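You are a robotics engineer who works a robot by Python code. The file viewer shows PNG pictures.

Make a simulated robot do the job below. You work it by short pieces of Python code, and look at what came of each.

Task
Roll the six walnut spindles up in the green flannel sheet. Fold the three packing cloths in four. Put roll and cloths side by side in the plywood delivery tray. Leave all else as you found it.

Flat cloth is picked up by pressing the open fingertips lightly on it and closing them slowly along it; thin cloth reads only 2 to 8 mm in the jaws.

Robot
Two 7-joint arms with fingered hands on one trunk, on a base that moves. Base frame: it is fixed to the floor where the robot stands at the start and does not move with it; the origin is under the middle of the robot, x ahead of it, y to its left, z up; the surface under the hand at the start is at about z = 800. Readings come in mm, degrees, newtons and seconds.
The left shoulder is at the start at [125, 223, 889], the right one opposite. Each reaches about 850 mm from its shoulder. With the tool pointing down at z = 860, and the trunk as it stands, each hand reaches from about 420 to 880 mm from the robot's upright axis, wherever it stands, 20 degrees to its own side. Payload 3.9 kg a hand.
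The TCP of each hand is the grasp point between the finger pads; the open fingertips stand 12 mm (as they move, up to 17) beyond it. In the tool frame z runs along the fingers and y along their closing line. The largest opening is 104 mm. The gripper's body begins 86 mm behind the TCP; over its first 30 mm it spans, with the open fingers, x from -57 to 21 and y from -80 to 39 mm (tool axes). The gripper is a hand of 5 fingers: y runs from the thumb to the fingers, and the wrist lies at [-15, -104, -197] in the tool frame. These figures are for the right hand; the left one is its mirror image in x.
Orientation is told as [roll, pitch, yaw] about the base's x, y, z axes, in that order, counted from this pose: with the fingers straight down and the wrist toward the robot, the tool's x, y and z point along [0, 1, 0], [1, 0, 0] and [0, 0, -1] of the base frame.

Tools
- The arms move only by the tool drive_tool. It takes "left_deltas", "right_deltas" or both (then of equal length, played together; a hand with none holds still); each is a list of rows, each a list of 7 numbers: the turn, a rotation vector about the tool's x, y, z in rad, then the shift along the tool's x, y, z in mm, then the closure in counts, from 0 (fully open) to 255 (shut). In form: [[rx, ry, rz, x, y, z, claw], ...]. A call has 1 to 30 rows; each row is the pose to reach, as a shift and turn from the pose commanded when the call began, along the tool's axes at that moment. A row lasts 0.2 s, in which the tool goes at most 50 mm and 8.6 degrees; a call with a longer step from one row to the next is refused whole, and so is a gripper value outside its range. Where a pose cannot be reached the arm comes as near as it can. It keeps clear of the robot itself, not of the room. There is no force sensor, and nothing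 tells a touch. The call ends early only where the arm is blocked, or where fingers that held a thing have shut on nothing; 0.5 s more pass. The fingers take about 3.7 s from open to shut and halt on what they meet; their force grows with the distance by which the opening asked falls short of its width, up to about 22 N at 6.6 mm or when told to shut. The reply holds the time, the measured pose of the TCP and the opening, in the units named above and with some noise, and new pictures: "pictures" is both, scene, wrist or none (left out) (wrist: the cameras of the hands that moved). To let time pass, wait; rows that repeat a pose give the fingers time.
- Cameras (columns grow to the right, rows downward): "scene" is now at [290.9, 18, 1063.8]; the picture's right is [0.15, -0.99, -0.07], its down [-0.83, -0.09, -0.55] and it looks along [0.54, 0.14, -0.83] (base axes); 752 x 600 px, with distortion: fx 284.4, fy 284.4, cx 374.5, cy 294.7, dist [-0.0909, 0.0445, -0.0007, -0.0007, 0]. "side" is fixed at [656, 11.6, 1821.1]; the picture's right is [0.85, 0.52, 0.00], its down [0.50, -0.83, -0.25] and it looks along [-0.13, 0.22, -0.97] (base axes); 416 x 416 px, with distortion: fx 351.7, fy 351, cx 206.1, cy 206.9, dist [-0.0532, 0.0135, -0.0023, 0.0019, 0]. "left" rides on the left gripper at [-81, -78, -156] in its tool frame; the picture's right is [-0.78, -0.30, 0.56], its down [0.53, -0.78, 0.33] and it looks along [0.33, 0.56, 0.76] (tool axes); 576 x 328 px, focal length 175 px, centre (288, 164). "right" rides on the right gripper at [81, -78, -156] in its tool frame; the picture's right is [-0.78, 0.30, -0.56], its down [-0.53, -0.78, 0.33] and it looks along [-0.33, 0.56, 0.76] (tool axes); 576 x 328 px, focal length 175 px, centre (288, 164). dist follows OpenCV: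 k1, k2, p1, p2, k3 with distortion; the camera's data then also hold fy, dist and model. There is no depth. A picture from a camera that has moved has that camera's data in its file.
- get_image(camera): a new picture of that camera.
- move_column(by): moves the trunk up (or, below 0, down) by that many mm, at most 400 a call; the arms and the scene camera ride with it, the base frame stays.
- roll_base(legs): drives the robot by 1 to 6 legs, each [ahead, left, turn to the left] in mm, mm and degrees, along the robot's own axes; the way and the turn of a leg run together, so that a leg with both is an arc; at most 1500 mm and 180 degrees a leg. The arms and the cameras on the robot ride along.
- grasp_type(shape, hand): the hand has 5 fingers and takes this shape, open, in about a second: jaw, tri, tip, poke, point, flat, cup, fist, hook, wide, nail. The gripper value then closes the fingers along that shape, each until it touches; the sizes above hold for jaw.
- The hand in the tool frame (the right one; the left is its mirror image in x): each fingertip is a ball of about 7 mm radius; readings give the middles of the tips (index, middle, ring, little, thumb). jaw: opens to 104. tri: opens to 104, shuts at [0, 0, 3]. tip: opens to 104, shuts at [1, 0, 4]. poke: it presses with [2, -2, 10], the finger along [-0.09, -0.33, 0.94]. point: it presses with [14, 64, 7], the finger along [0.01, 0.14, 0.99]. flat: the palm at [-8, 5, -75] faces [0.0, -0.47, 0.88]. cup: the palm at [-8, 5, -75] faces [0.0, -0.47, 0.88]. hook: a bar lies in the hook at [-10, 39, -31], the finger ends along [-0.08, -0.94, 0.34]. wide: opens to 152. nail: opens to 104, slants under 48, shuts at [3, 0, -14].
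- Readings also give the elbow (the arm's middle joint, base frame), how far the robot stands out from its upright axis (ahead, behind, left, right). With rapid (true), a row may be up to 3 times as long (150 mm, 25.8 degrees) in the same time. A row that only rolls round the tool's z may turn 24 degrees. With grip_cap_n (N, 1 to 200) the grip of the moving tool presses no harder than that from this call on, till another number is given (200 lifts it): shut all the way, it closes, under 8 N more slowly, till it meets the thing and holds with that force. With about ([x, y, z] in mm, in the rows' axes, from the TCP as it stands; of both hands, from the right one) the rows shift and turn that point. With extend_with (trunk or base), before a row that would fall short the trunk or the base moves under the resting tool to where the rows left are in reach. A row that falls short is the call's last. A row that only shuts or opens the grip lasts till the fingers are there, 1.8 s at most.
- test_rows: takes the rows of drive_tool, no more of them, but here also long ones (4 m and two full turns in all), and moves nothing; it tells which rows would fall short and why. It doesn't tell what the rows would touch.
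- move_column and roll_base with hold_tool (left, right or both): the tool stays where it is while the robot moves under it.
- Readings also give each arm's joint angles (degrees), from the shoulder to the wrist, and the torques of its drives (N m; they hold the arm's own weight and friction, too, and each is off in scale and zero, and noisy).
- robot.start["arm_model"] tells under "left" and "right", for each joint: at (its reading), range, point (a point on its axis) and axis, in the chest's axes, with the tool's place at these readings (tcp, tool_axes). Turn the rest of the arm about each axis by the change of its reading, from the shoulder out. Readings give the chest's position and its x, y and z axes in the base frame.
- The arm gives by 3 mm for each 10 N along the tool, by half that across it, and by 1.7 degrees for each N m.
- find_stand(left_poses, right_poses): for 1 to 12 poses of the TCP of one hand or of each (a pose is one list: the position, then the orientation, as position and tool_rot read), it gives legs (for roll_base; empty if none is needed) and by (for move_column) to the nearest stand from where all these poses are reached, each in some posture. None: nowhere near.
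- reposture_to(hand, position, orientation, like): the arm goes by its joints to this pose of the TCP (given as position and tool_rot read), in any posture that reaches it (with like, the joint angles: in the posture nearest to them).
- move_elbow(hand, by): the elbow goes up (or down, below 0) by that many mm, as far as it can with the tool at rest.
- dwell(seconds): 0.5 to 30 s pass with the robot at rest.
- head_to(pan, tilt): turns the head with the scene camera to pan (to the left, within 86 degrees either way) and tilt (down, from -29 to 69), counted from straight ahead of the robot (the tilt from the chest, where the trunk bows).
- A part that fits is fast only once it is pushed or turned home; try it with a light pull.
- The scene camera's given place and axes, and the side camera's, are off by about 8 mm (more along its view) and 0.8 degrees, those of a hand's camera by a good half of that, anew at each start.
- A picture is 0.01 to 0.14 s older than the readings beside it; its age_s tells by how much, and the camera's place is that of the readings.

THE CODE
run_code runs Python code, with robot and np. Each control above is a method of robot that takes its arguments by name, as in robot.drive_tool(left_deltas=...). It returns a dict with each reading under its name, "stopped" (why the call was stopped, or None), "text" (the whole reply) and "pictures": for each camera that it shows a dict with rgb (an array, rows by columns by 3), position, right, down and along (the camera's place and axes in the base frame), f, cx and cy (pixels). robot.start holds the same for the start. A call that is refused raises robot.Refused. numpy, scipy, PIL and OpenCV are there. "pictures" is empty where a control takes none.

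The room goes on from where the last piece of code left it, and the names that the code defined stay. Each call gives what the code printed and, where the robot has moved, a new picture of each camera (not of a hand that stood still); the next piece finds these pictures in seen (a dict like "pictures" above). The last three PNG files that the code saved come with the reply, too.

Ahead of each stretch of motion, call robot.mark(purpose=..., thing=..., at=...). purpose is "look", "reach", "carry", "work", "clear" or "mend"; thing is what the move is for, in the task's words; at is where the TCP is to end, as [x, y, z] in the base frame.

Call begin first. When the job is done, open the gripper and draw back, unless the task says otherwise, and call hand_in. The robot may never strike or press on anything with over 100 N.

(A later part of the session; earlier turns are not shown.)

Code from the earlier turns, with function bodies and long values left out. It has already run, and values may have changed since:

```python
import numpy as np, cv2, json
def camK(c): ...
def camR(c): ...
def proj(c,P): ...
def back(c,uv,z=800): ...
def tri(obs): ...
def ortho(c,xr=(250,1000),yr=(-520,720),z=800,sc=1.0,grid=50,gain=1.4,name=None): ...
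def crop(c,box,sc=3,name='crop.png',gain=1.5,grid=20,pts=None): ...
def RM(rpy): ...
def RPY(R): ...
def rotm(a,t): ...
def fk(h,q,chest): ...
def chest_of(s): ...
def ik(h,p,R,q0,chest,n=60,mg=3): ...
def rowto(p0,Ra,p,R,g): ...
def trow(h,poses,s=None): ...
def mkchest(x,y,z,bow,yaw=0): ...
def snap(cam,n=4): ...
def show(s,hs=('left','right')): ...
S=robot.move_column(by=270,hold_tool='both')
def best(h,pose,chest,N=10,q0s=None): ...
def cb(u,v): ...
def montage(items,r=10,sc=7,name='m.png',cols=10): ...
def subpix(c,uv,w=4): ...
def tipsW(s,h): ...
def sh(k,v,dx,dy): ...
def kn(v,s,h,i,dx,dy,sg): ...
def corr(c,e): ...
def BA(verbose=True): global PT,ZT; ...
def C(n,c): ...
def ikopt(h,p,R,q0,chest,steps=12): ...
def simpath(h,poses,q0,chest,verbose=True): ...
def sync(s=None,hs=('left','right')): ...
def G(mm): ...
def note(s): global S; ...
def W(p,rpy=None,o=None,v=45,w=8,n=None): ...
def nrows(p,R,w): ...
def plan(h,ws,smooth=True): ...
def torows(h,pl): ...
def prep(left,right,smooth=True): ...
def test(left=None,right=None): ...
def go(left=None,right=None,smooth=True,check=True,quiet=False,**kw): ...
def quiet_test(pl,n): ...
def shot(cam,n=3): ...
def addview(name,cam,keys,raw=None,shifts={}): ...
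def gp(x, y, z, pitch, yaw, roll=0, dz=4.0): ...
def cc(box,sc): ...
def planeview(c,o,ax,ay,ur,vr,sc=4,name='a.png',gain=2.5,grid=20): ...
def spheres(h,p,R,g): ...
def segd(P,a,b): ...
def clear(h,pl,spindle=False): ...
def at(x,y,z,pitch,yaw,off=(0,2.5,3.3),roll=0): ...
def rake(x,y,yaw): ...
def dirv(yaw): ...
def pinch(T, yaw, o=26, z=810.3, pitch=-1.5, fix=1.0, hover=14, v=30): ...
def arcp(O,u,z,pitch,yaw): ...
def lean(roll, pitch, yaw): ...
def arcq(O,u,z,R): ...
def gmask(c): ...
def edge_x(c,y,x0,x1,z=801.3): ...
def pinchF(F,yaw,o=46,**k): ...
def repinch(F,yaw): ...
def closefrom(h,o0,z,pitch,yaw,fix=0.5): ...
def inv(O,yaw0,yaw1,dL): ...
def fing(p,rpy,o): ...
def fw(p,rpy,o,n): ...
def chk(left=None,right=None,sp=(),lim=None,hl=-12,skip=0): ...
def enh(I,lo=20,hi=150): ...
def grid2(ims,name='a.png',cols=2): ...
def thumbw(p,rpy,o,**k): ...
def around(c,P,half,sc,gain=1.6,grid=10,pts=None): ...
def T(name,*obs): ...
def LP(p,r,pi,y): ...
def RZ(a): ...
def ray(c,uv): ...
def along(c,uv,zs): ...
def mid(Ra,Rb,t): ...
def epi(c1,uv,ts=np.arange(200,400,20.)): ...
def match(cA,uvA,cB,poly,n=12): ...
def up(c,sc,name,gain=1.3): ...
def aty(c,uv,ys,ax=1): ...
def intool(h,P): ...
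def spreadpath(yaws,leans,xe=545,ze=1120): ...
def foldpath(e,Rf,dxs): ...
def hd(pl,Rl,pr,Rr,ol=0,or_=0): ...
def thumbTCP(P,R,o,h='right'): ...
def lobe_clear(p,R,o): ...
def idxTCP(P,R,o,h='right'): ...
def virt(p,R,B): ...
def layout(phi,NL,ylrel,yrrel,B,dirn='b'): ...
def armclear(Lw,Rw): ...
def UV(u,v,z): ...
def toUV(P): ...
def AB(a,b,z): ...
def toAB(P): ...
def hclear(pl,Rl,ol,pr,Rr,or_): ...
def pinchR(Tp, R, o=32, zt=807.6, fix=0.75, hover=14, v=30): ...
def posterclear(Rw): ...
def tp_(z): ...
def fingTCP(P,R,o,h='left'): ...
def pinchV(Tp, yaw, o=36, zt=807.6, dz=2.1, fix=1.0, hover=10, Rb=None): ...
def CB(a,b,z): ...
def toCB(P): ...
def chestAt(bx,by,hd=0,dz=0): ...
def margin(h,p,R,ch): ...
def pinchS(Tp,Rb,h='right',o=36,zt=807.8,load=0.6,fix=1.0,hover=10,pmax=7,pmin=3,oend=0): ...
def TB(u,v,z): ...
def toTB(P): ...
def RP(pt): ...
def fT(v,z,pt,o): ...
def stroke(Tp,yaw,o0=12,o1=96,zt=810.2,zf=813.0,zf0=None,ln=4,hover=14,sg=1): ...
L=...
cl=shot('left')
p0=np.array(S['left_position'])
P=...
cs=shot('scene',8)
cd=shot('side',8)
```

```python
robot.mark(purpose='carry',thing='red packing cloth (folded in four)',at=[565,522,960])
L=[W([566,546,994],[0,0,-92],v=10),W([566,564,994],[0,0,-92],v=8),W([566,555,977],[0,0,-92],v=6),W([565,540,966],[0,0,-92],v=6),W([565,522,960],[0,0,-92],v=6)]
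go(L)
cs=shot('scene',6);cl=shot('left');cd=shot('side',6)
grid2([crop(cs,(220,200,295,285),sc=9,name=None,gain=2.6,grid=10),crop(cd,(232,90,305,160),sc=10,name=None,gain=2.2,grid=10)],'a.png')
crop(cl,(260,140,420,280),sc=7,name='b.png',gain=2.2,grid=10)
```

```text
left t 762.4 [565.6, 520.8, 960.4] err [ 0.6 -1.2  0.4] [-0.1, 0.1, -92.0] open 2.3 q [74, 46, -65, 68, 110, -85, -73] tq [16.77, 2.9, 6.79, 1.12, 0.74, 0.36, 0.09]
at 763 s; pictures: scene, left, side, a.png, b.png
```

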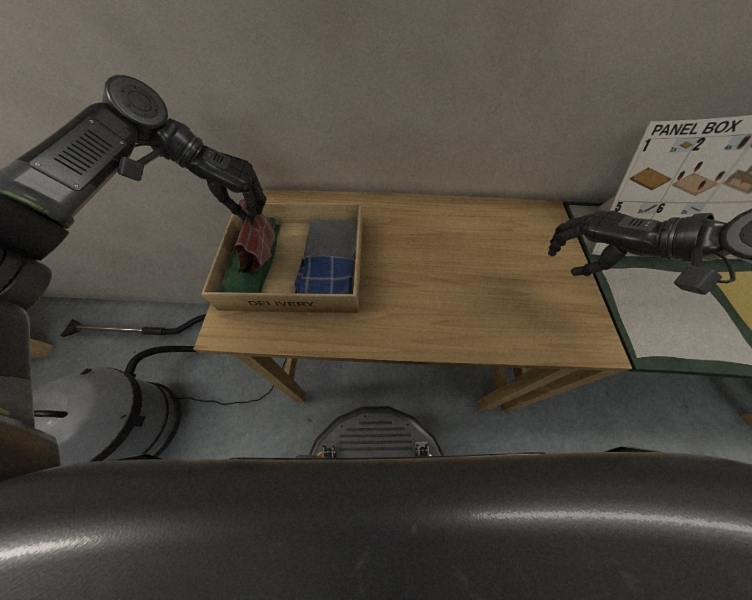

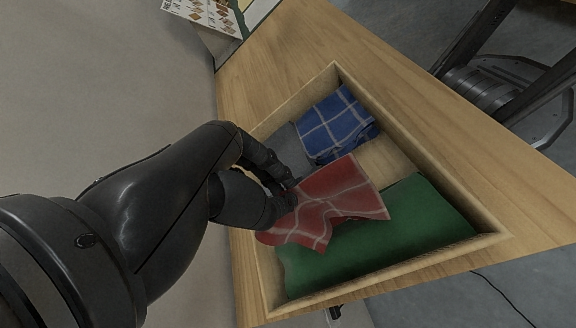

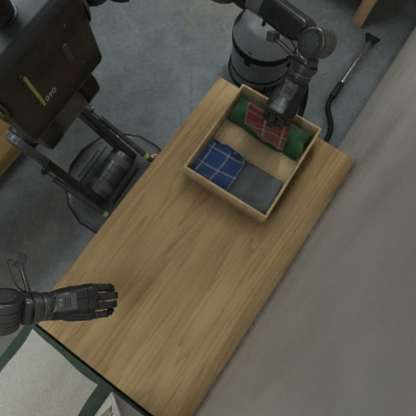

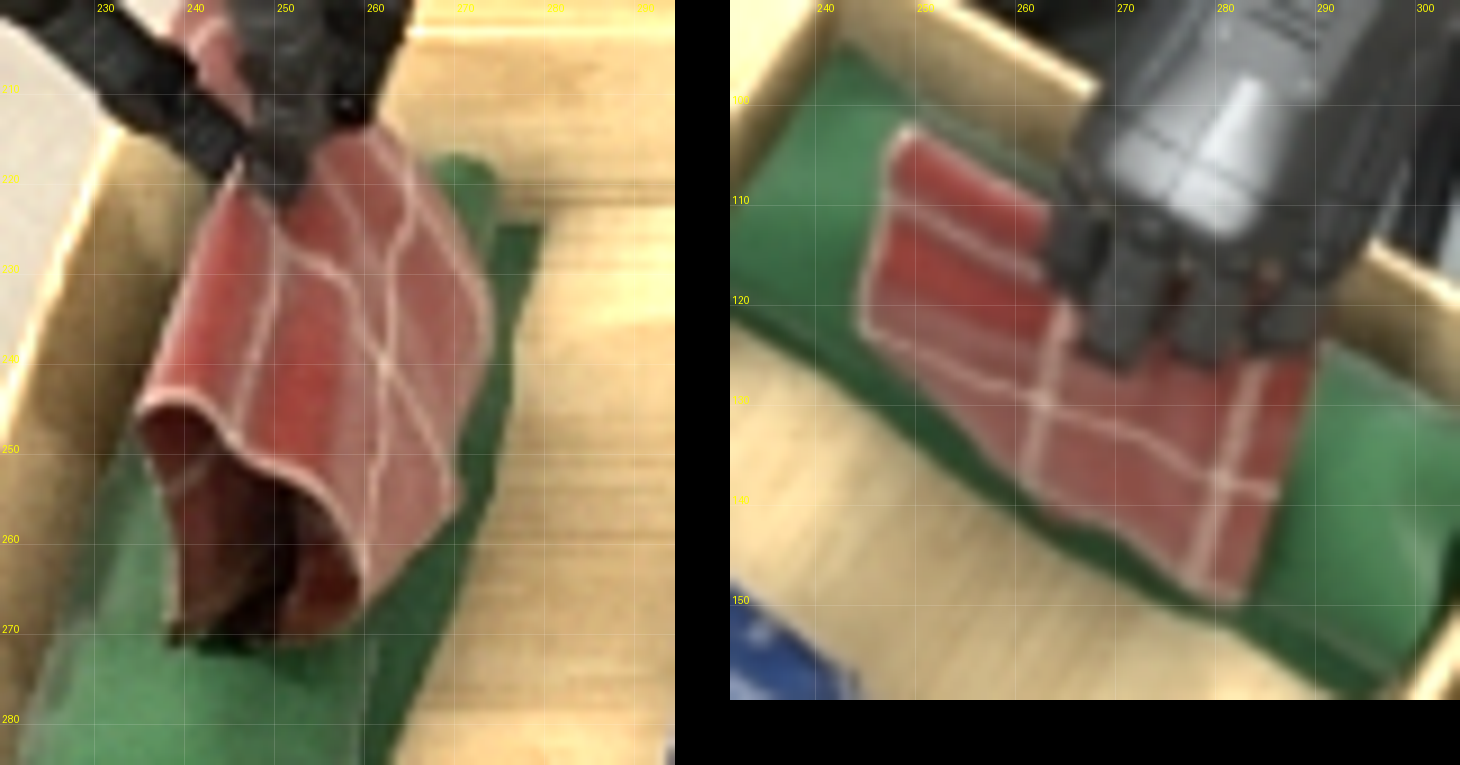

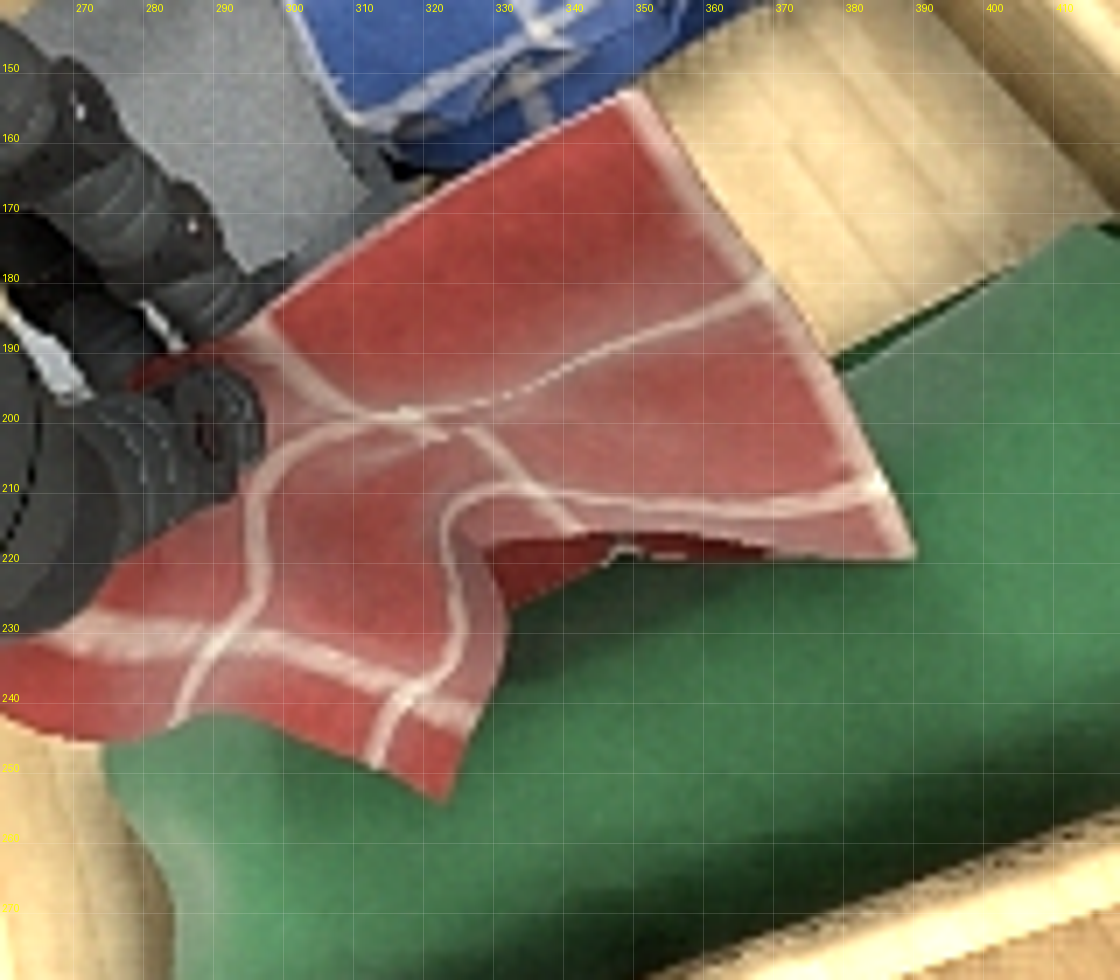

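```python
p0=np.array(S['left_position'])
for n_,ob in [('near bot thumb',[(cs,(238.5,271)),(cl,(389,219))]),('mid bot finger',[(cs,(270,255.5)),(cd,(263,141))]),('far bot finger',[(cs,(274,236)),(cd,(282,150))]),('cross',[(cs,(262,239)),(cd,(262.5,130))]),('cross far',[(cs,(265,221)),(cd,(280.5,137.5))])]:
    P=T(n_,*ob);print('   rel',(P-p0).round(0))
for uv in [(322,254),(331,227),(347,218),(368,219)]: print(uv,back(cl,uv,848).round(0),back(cl,uv,838).round(0))
cr=shot('right');around(cr,[560,510,880],40,12).save('a.png')
```

```text
near bot thumb [501.4 569.5 849.4] [1.5, 1.5]
   rel [ -64.   49. -111.]
mid bot finger [570.6 514.8 818.4] [1.1, 1.1]
   rel [   5.   -6. -142.]
far bot finger [635.8 517.1 819.2] [0.4, 0.4]
   rel [  70.   -4. -141.]
cross [558.7 507.6 893.4] [1.4, 1.4]
   rel [ -7. -13. -67.]
cross far [615.1 512.4 894.2] [0.1, 0.1]
   rel [ 49.  -8. -66.]
(322, 254) [603. 573. 848.] [607. 572. 838.]
(331, 227) [573. 547. 848.] [576. 545. 838.]
(347, 218) [546. 546. 848.] [548. 544. 838.]
(368, 219) [522. 560. 848.] [523. 558. 838.]
at 763 s; pictures: a.png
```

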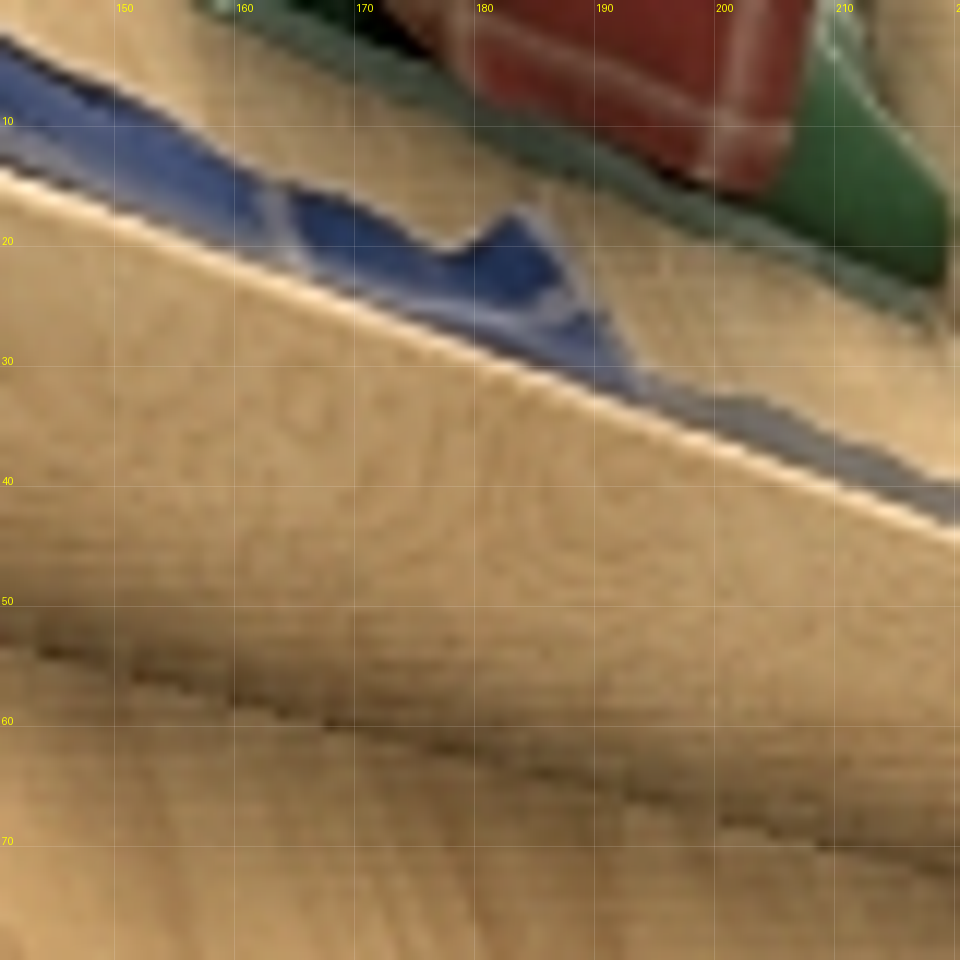

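```python
grid2([crop(cs,(280,240,340,300),sc=11,name=None,gain=2.4,grid=10),crop(cl,(295,105,390,175),sc=7,name=None,gain=2.0,grid=10),crop(cd,(205,135,260,185),sc=12,name=None,gain=1.8,grid=10),crop(cr,(140,0,200,45),sc=11,name=None,gain=2,grid=10)],'a.png')
r=ray(cr,(184,16.5))[0]
for y in (410,420,430,440):
    P=cr['position']+r*(y-cr['position'][1])/r[1];print(P.round(0),proj(cs,P[None]).round(1),proj(cl,P[None]).round(1),proj(cd,P[None]).round(1))
```

```text
[540. 410. 845.] [[308.4 258.2]] [[312.5 147.5]] [[238.8 159.2]]
[544. 420. 840.] [[304.8 258. ]] [[313.9 153.7]] [[241.5 157.8]]
[548. 430. 836.] [[301.3 257.8]] [[315.3 160. ]] [[244.2 156.5]]
[553. 440. 831.] [[297.8 257.7]] [[316.7 166.4]] [[246.9 155.2]]
at 763 s; pictures: a.png
```

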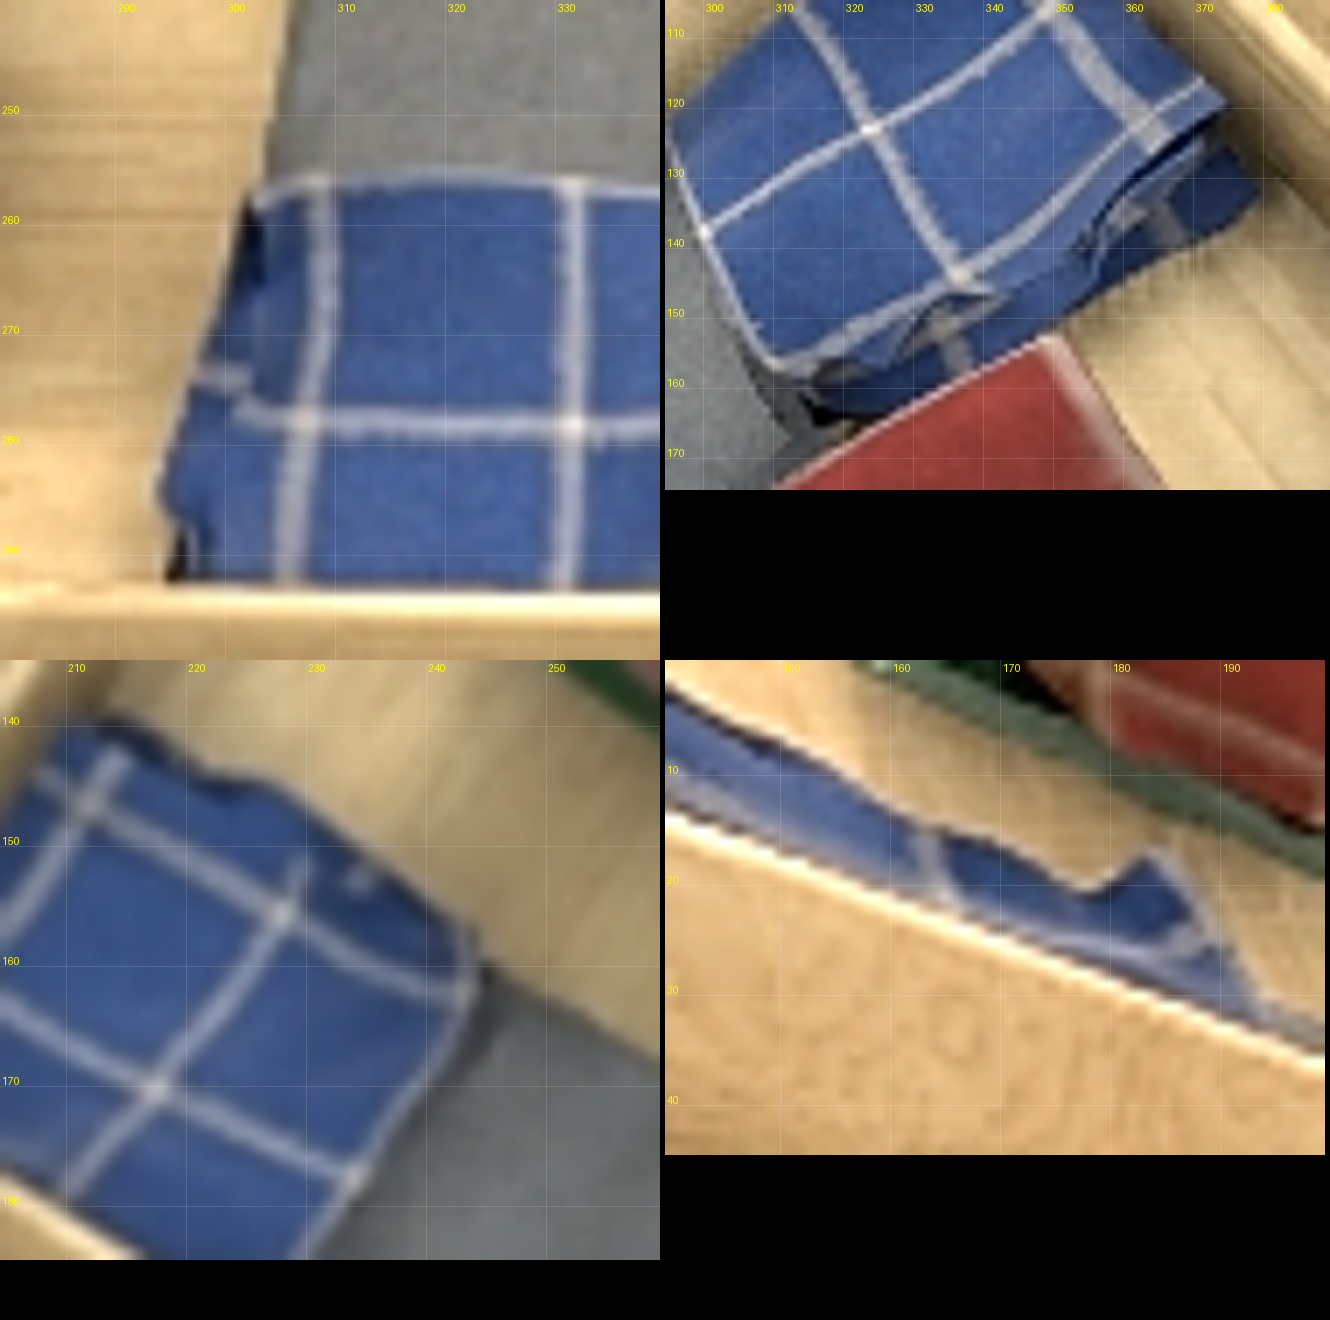

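```python
robot.mark(purpose='carry',thing='red packing cloth (folded in four)',at=[570,432,868])
L=[W([566,506,950],[0,0,-92],v=6),W([567,488,937],[0,0,-92],v=7),W([568,468,919],[0,0,-92],v=8),W([569,447,894],[0,0,-92],v=8),W([570,432,868],[0,0,-92],v=7)]
print(chk(L,None))
go(L)
cs=shot('scene',6);cl=shot('left');cd=shot('side',6);cr=shot('right')
grid2([crop(cs,(230,210,330,300),sc=7,name=None,gain=2.4,grid=10),crop(cd,(215,105,295,190),sc=8,name=None,gain=2.0,grid=10),crop(cl,(250,130,450,320),sc=3.5,name=None,gain=2.0,grid=10),crop(cr,(140,0,230,70),sc=7,name=None,gain=2,grid=10)],'a.png')
```

```text
left {'tray': (70.0, 22), 'wall': (199.9, 22), 'table': (56.3, 22)}
hands 477 
22 rows: every row is in reach
True
left t 767.4 [570.6, 431.0, 868.2] err [ 0.6 -1.   0.2] [-0.1, 0.0, -92.0] open 2.3 q [66, 36, -68, 67, 104, -73, -70] tq [17.83, 1.91, 6.34, 1.37, 0.56, 0.39, 0.03]
at 769 s; pictures: scene, left, side, a.png
```

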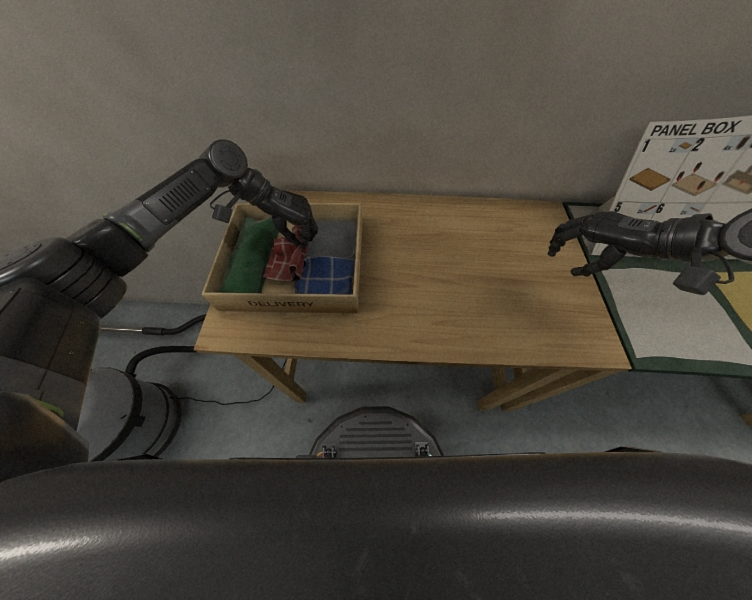

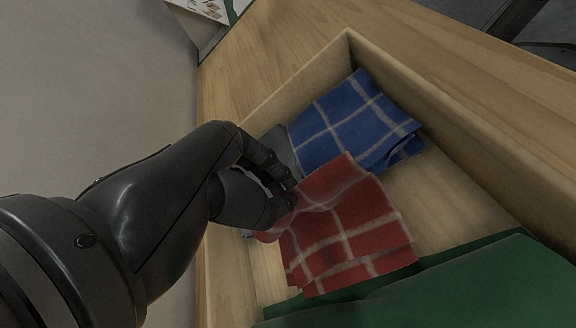

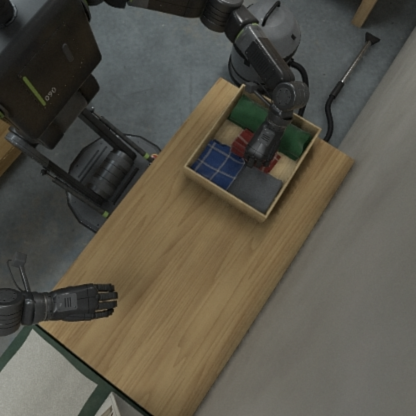

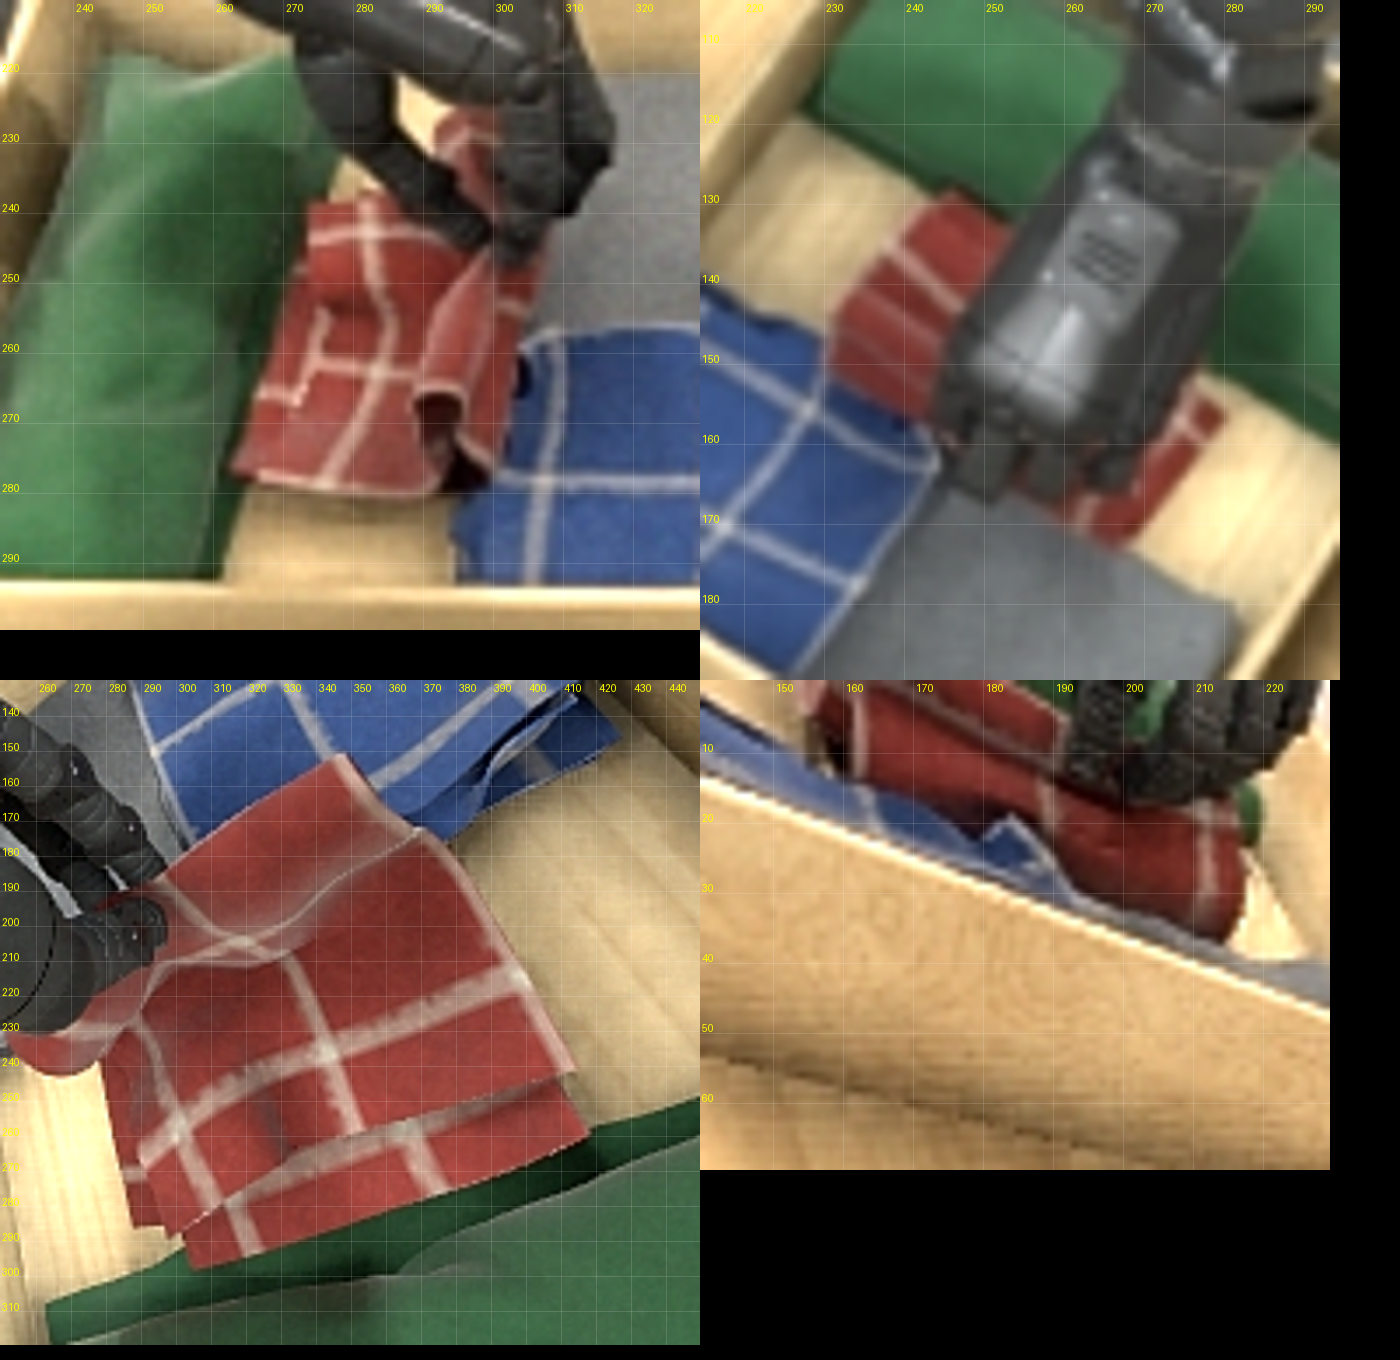

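```python
for n_,uv,z in [('top near',(412,241),816),('top mid',(352,259),817),('top far',(297,289),818),('inner near',(415,260),812),('inner mid',(375,276),812),('inner far',(304,298),812),('outer far',(288,286),809),('tail far',(263,308),809),('tail near',(440,251),809),('nose',(420,271),822),('nose2',(330,300),822)]:
    print(n_,back(cl,uv,z).round(0))
T('top near',(cl,(412,241)),(cs,(266,278)))
T('inner near',(cl,(415,260)),(cs,(262.5,276.5)),(cd,(245.5,128)))
T('top far',(cl,(297,289)),(cs,(273.5,238.5)))
T('near crease',(cl,(346,151)),(cs,(292,265.5)))
T('near cross',(cl,(397,215)),(cs,(276.5,279)),(cd,(238,135)))
T('mid cross',(cl,(343,236)),(cs,(283.5,262.5)))
crop(cl,(255,140,435,320),sc=6.5,name='a.png',gain=2.2,grid=10)
```

```text
top near [498. 510. 816.]
top mid [554. 504. 817.]
top far [625. 509. 818.]
inner near [505. 524. 812.]
inner mid [543. 524. 812.]
inner far [623. 519. 812.]
outer far [641. 503. 809.]
tail far [686. 514. 809.]
tail near [484. 524. 809.]
nose [506. 530. 822.]
nose2 [590. 528. 822.]
top near [497.7 510.  827.5] [0.1, 0.1]
inner near [503.8 521.3 824.3] [1.4, 0.8, 1.3]
top far [613.3 509.3 835.5] [0.1, 0.1]
near crease [497.  434.5 877.7] [1.3, 1.3]
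near cross [495.3 486.7 825. ] [1.3, 1.7, 0.6]
mid cross [553.4 481.3 812. ] [1.0, 1.0]
at 769 s; pictures: a.png
```

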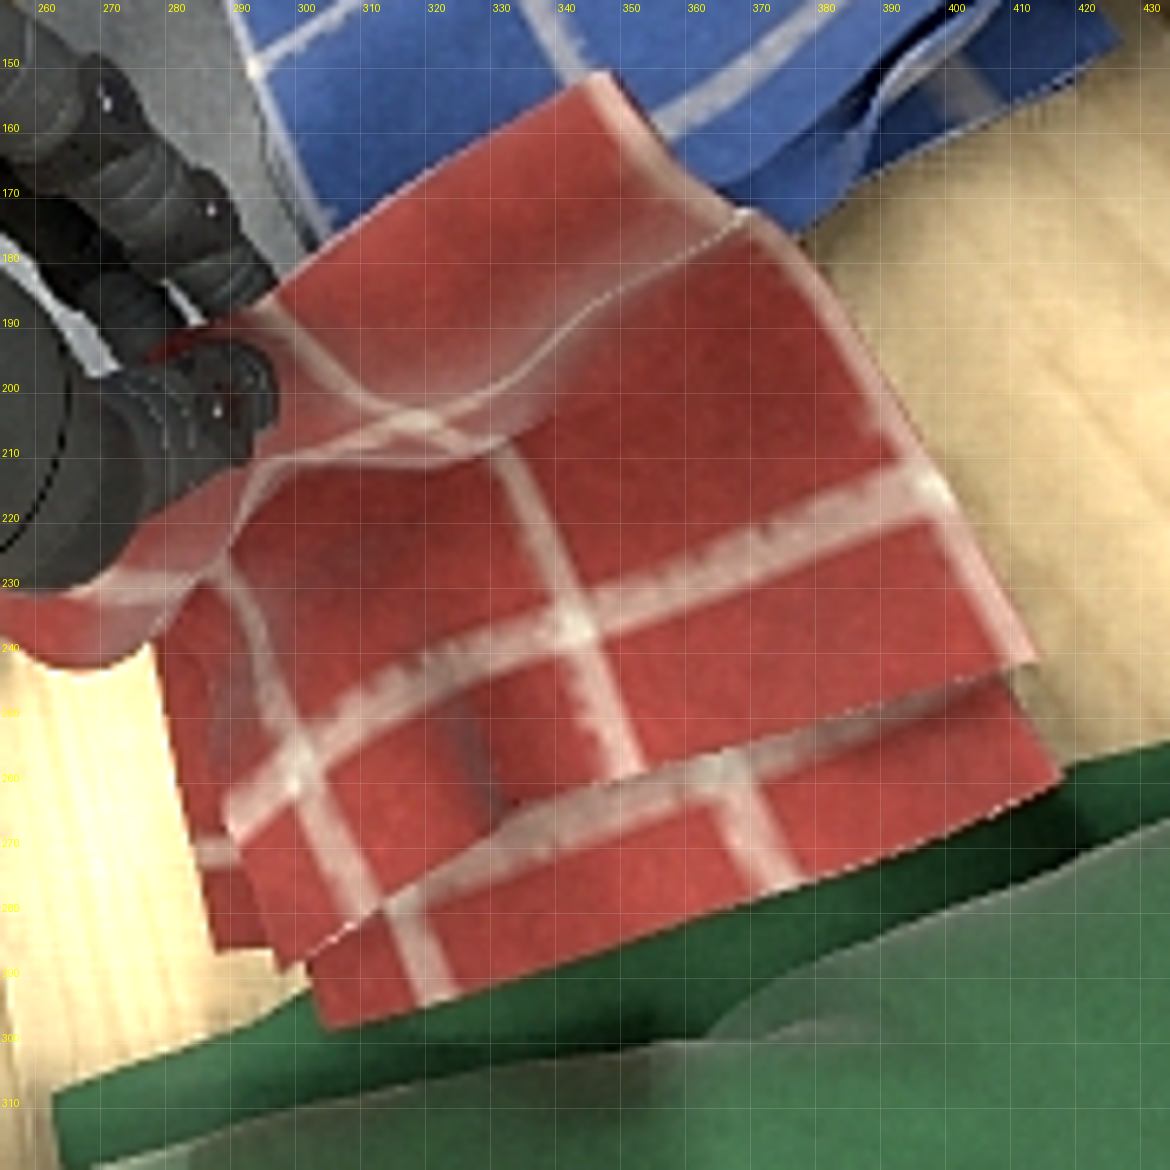

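```python
robot.mark(purpose='carry',thing='red packing cloth (folded in four)',at=[571,400,840])
L=[W([570,419,860],[0,3,-92],v=7),W([571,407,850],[0,6,-92],v=7),W([571,400,840],[0,8,-92],v=6)]
Lr=[W([571,401,842],[0,8,-92],o=12,n=3),W([571,402,848],[0,8,-92],o=24,n=3),W([571,412,885],[0,5,-92],o=26,v=14)]
print(chk(L+Lr,None))
go(L)
c1=shot('scene',3);c2=shot('left')
robot.mark(purpose='clear',thing='red packing cloth (folded in four)',at=[571,412,885])
go(Lr,grip_cap_n=200)
cs=shot('scene',6);cl=shot('left');cd=shot('side',6);cr=shot('right')
grid2([crop(cs,(240,210,340,300),sc=7,name=None,gain=2.4,grid=10),crop(c1,(240,210,340,300),sc=7,name=None,gain=2.4,grid=10),crop(cl,(250,130,450,320),sc=3.5,name=None,gain=2.0,grid=10),crop(cr,(140,0,230,70),sc=7,name=None,gain=2,grid=10)],'a.png')
```

```text
left {'tray': (54.7, 15), 'wall': (196.5, 9), 'table': (27.3, 9)}
hands 441 
18 rows: every row is in reach
True
left t 771.5 [571.0, 398.5, 840.7] err [ 0.  -1.5  0.7] [-0.2, 8.1, -92.0] open 2.2 q [68, 31, -75, 67, 97, -70, -63] tq [18.54, 1.05, 6.07, 1.0, 0.39, 0.26, 0.1]
left t 774.4 [571.5, 410.7, 885.3] err [ 0.5 -1.3  0.3] [-0.1, 5.2, -92.0] open 25.7 q [70, 34, -72, 70, 100, -74, -63] tq [18.06, 1.03, 6.49, 0.93, 0.53, 0.36, 0.03]
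at 774 s; pictures: scene, left, side, a.png
```

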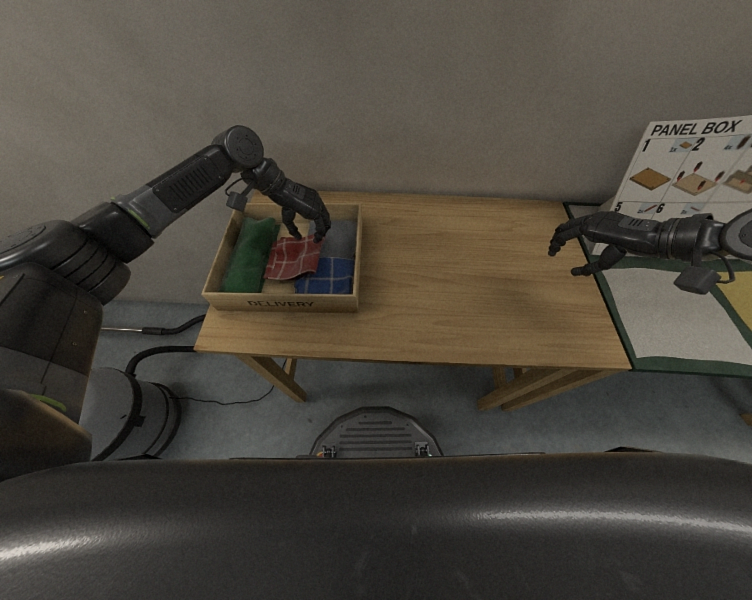

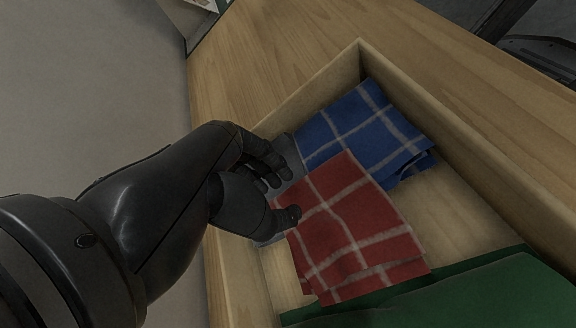

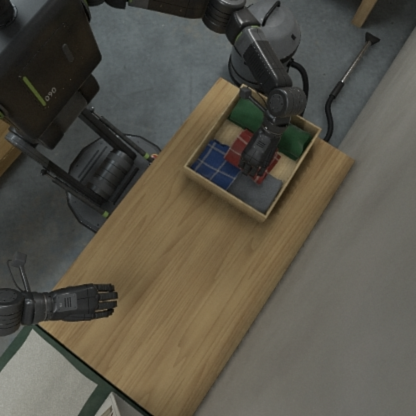

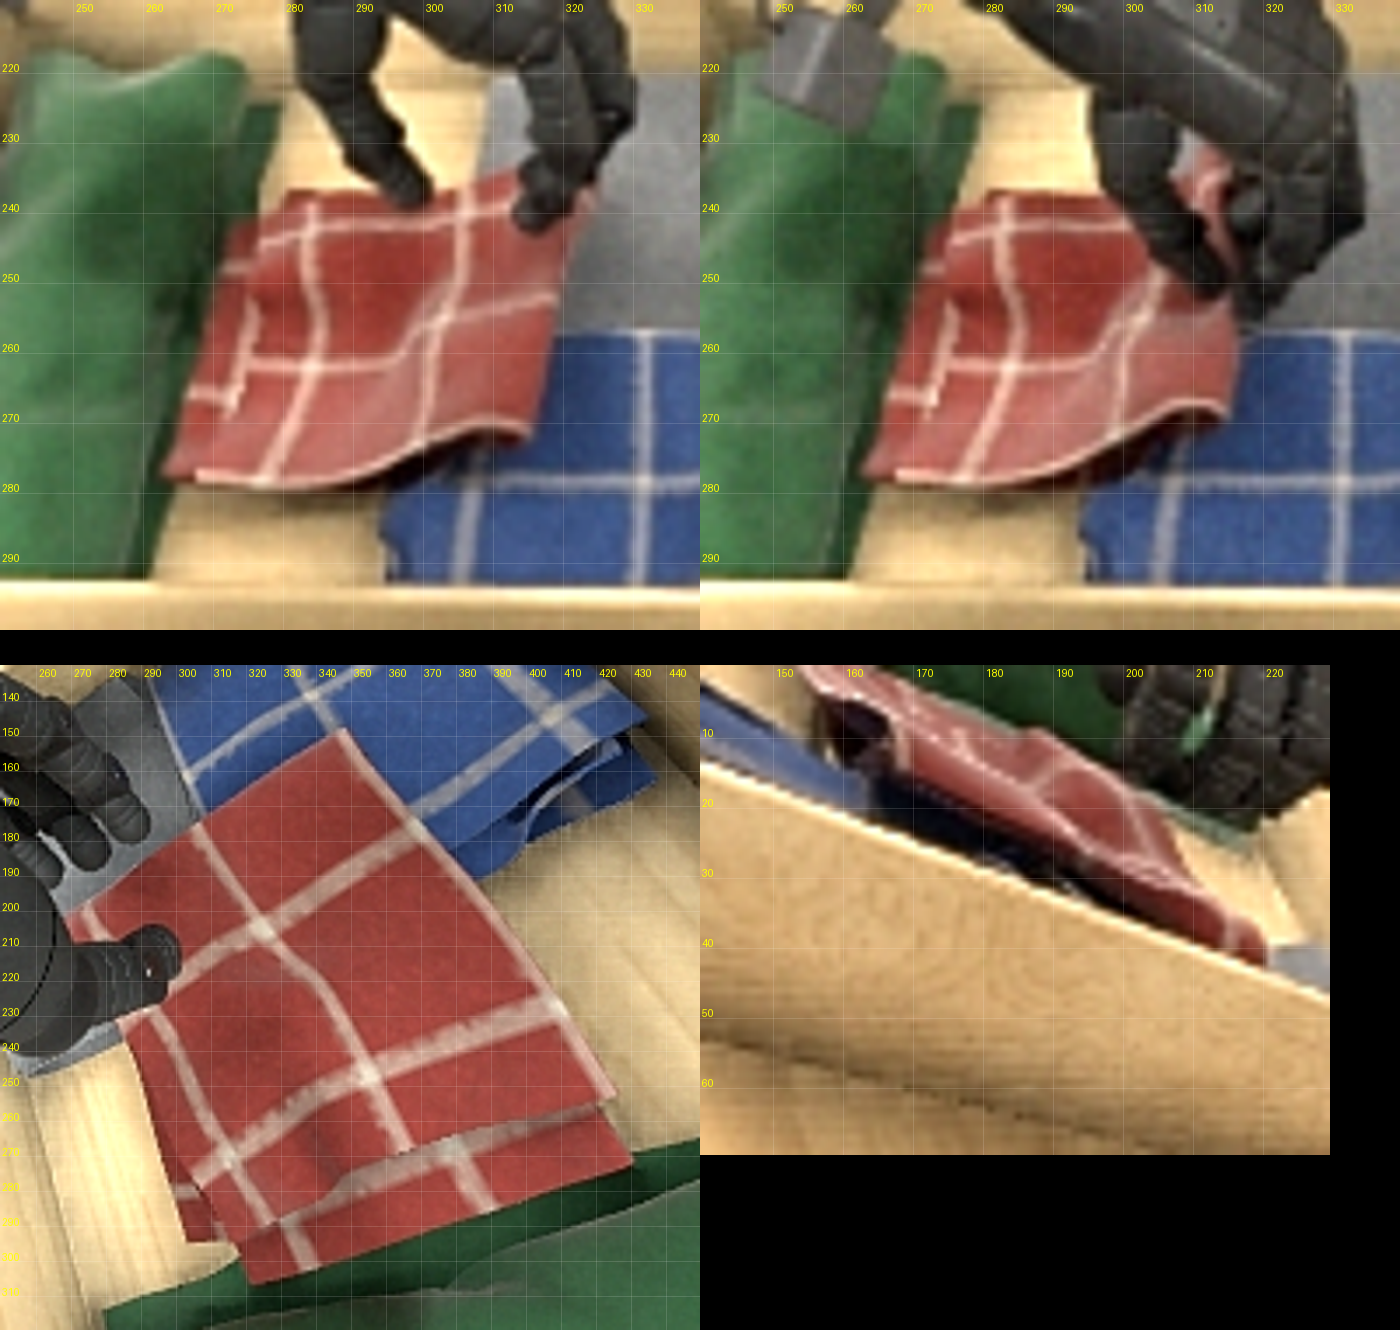

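```python
T('near crease',(cl,(348,148)),(cs,(315,271.5)),(cr,(166,9)))
T('mid crease',(cl,(306,175)),(cs,(319,252)),(cr,(190,21)))
T('far crease',(cs,(324.5,237)),(cr,(219,38)))
T('cross1',(cl,(325,206)),(cs,(302,255.5)),(cr,(186,16)))
T('cross2',(cl,(355,247)),(cs,(283.5,262)))
T('near c1',(cl,(368,176)),(cs,(299.5,273)))
T('near c2',(cl,(407,227)),(cs,(277.5,279)))
T('top near',(cl,(425,253)),(cs,(267.5,277.5)))
T('top far',(cl,(316,297)),(cs,(275.5,239.5)))
T('blue cross',(cl,(338,139)),(cs,(331,278)))
T('blue cross2',(cl,(407,144)),(cs,(306,292)))
im1=ortho(cs,xr=(410,710),yr=(290,620),z=822,sc=2.3,gain=1.9,grid=50)
im2=ortho(cl,xr=(410,710),yr=(290,620),z=822,sc=2.3,gain=1.9,grid=50)
grid2([im1,im2],'b.png')
```

```text
near crease [495.6 390.6 852.7] [1.6, 2.2, 1.7]
mid crease [551.  388.1 850.8] [3.4, 4.3, 5.5]
far crease [616.8 377.4 840.3] [4.8, 4.8]
cross1 [553.9 429.5 838.2] [1.1, 1.4, 1.2]
cross2 [553.4 480.3 814.1] [0.6, 0.6]
near c1 [497.4 426.6 844.7] [1.0, 1.0]
near c2 [495.7 483.2 824.6] [0.5, 0.5]
top near [496.6 506.  830.2] [0.9, 0.9]
top far [617.1 507.8 826.3] [0.8, 0.8]
blue cross [500.3 357.1 818.3] [0.5, 0.5]
blue cross2 [450.3 412.5 833.8] [5.1, 5.1]
at 774 s; pictures: b.png
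```

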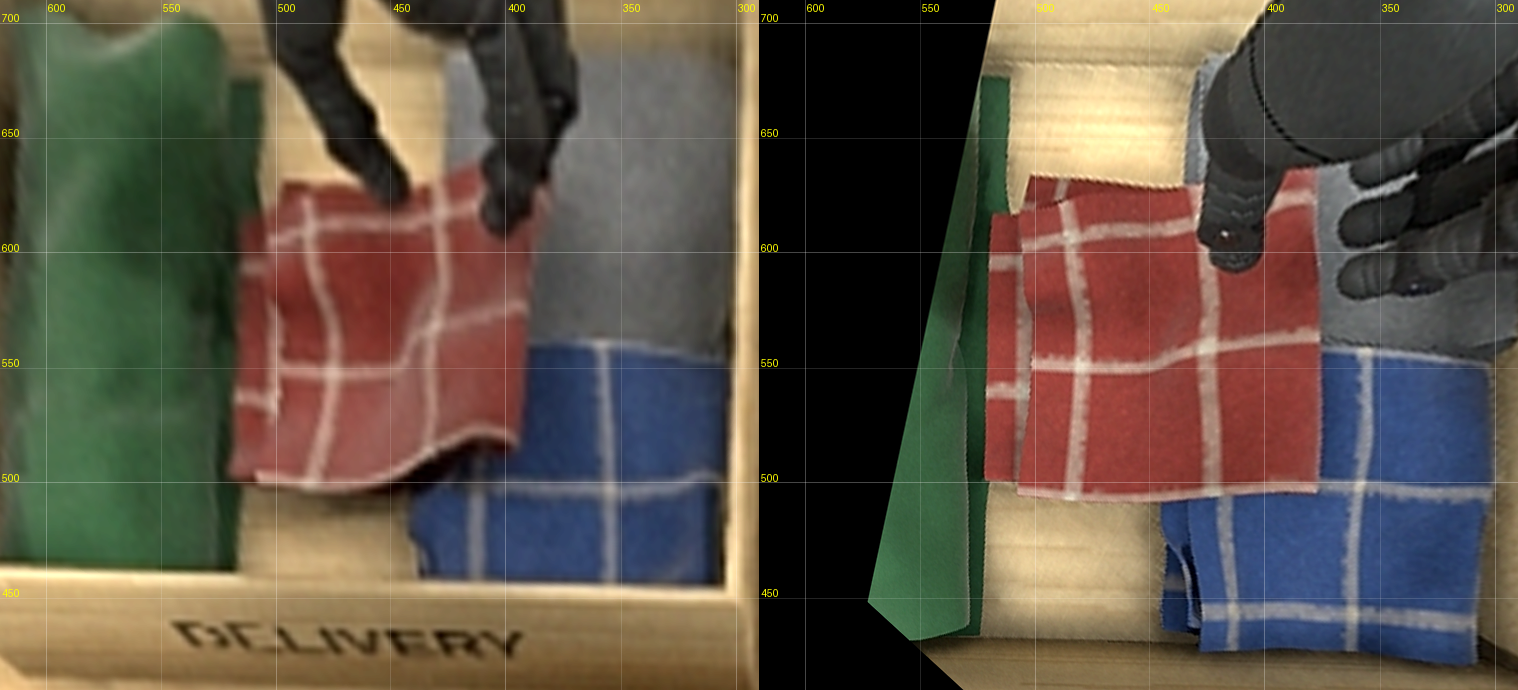

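```python
def level(o,Rb,dz=0,sg=-1):
    for pt in np.arange(8,-20,-0.1):
        R=Rb@RM([0,pt,0]);f=(R@np.array([-11*sg,o/2+7.5,4.1]))[2];t=(R@np.array([0,-o/2-7.5,2.7]))[2]
        if f-t>=dz:return R
Rs=level(16,RZ(-92));ps=thumbTCP([560,487,818.3],Rs,16);print(ps,RPY(Rs))
L=[W([564,455,868],[0,4,-92],o=18,v=20),W(ps+[0,0,18],Rs,o=16,v=14),W(ps,Rs,o=16,v=7)]
L2=[W(ps+[0.4,15,0],Rs,o=16,v=3.5)]
print(chk(L+L2,None))
robot.mark(purpose='reach',thing='red packing cloth in the tray',at=list(map(float,ps.round())))
go(L);print(tipsW(S,'left').round(1))
c1=shot('scene',4);c2=shot('left')
robot.mark(purpose='work',thing='red packing cloth: slide it up beside the roll',at=list(map(float,(ps+[0,15,0]).round())))
go(L2)
cs=shot('scene',4);cl=shot('left')
grid2([crop(c1,(240,210,340,300),sc=7,name=None,gain=2.4,grid=10),crop(cs,(240,210,340,300),sc=7,name=None,gain=2.4,grid=10),crop(c2,(220,90,450,300),sc=3,name=None,gain=2.2,grid=10),crop(cl,(220,90,450,300),sc=3,name=None,gain=2.2,grid=10)],'a.png')
```

```text
[559.46388916 471.64779409 821.70034685] [  0.   -2.6 -92. ]
left {'tray': (64.2, 14), 'wall': (199.0, 1), 'table': (10.3, 9)}
hands 464 
14 rows: every row is in reach
True
left t 776.7 [559.7, 470.6, 822.8] err [ 0.2 -1.   1.1] [0.0, -2.5, -92.1] open 15.5 q [61, 39, -68, 63, 108, -71, -81] tq [16.7, 3.66, 5.78, 1.11, 0.58, 0.06, 0.01]
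[[552.5 454.9 819. ]
 [570.3 454.7 819.7]
 [587.5 452.9 823.4]
 [602.1 451.4 835.7]
 [560.1 485.2 820.1]]
left t 778.4 [560.0, 485.7, 822.4] err [ 0.1 -0.9  0.7] [0.0, -2.4, -92.0] open 16.7 q [61, 40, -67, 62, 109, -72, -83] tq [16.69, 3.35, 5.54, 0.79, 0.37, 0.12, 0.0]
at 778 s; pictures: scene, left, side, a.png
```

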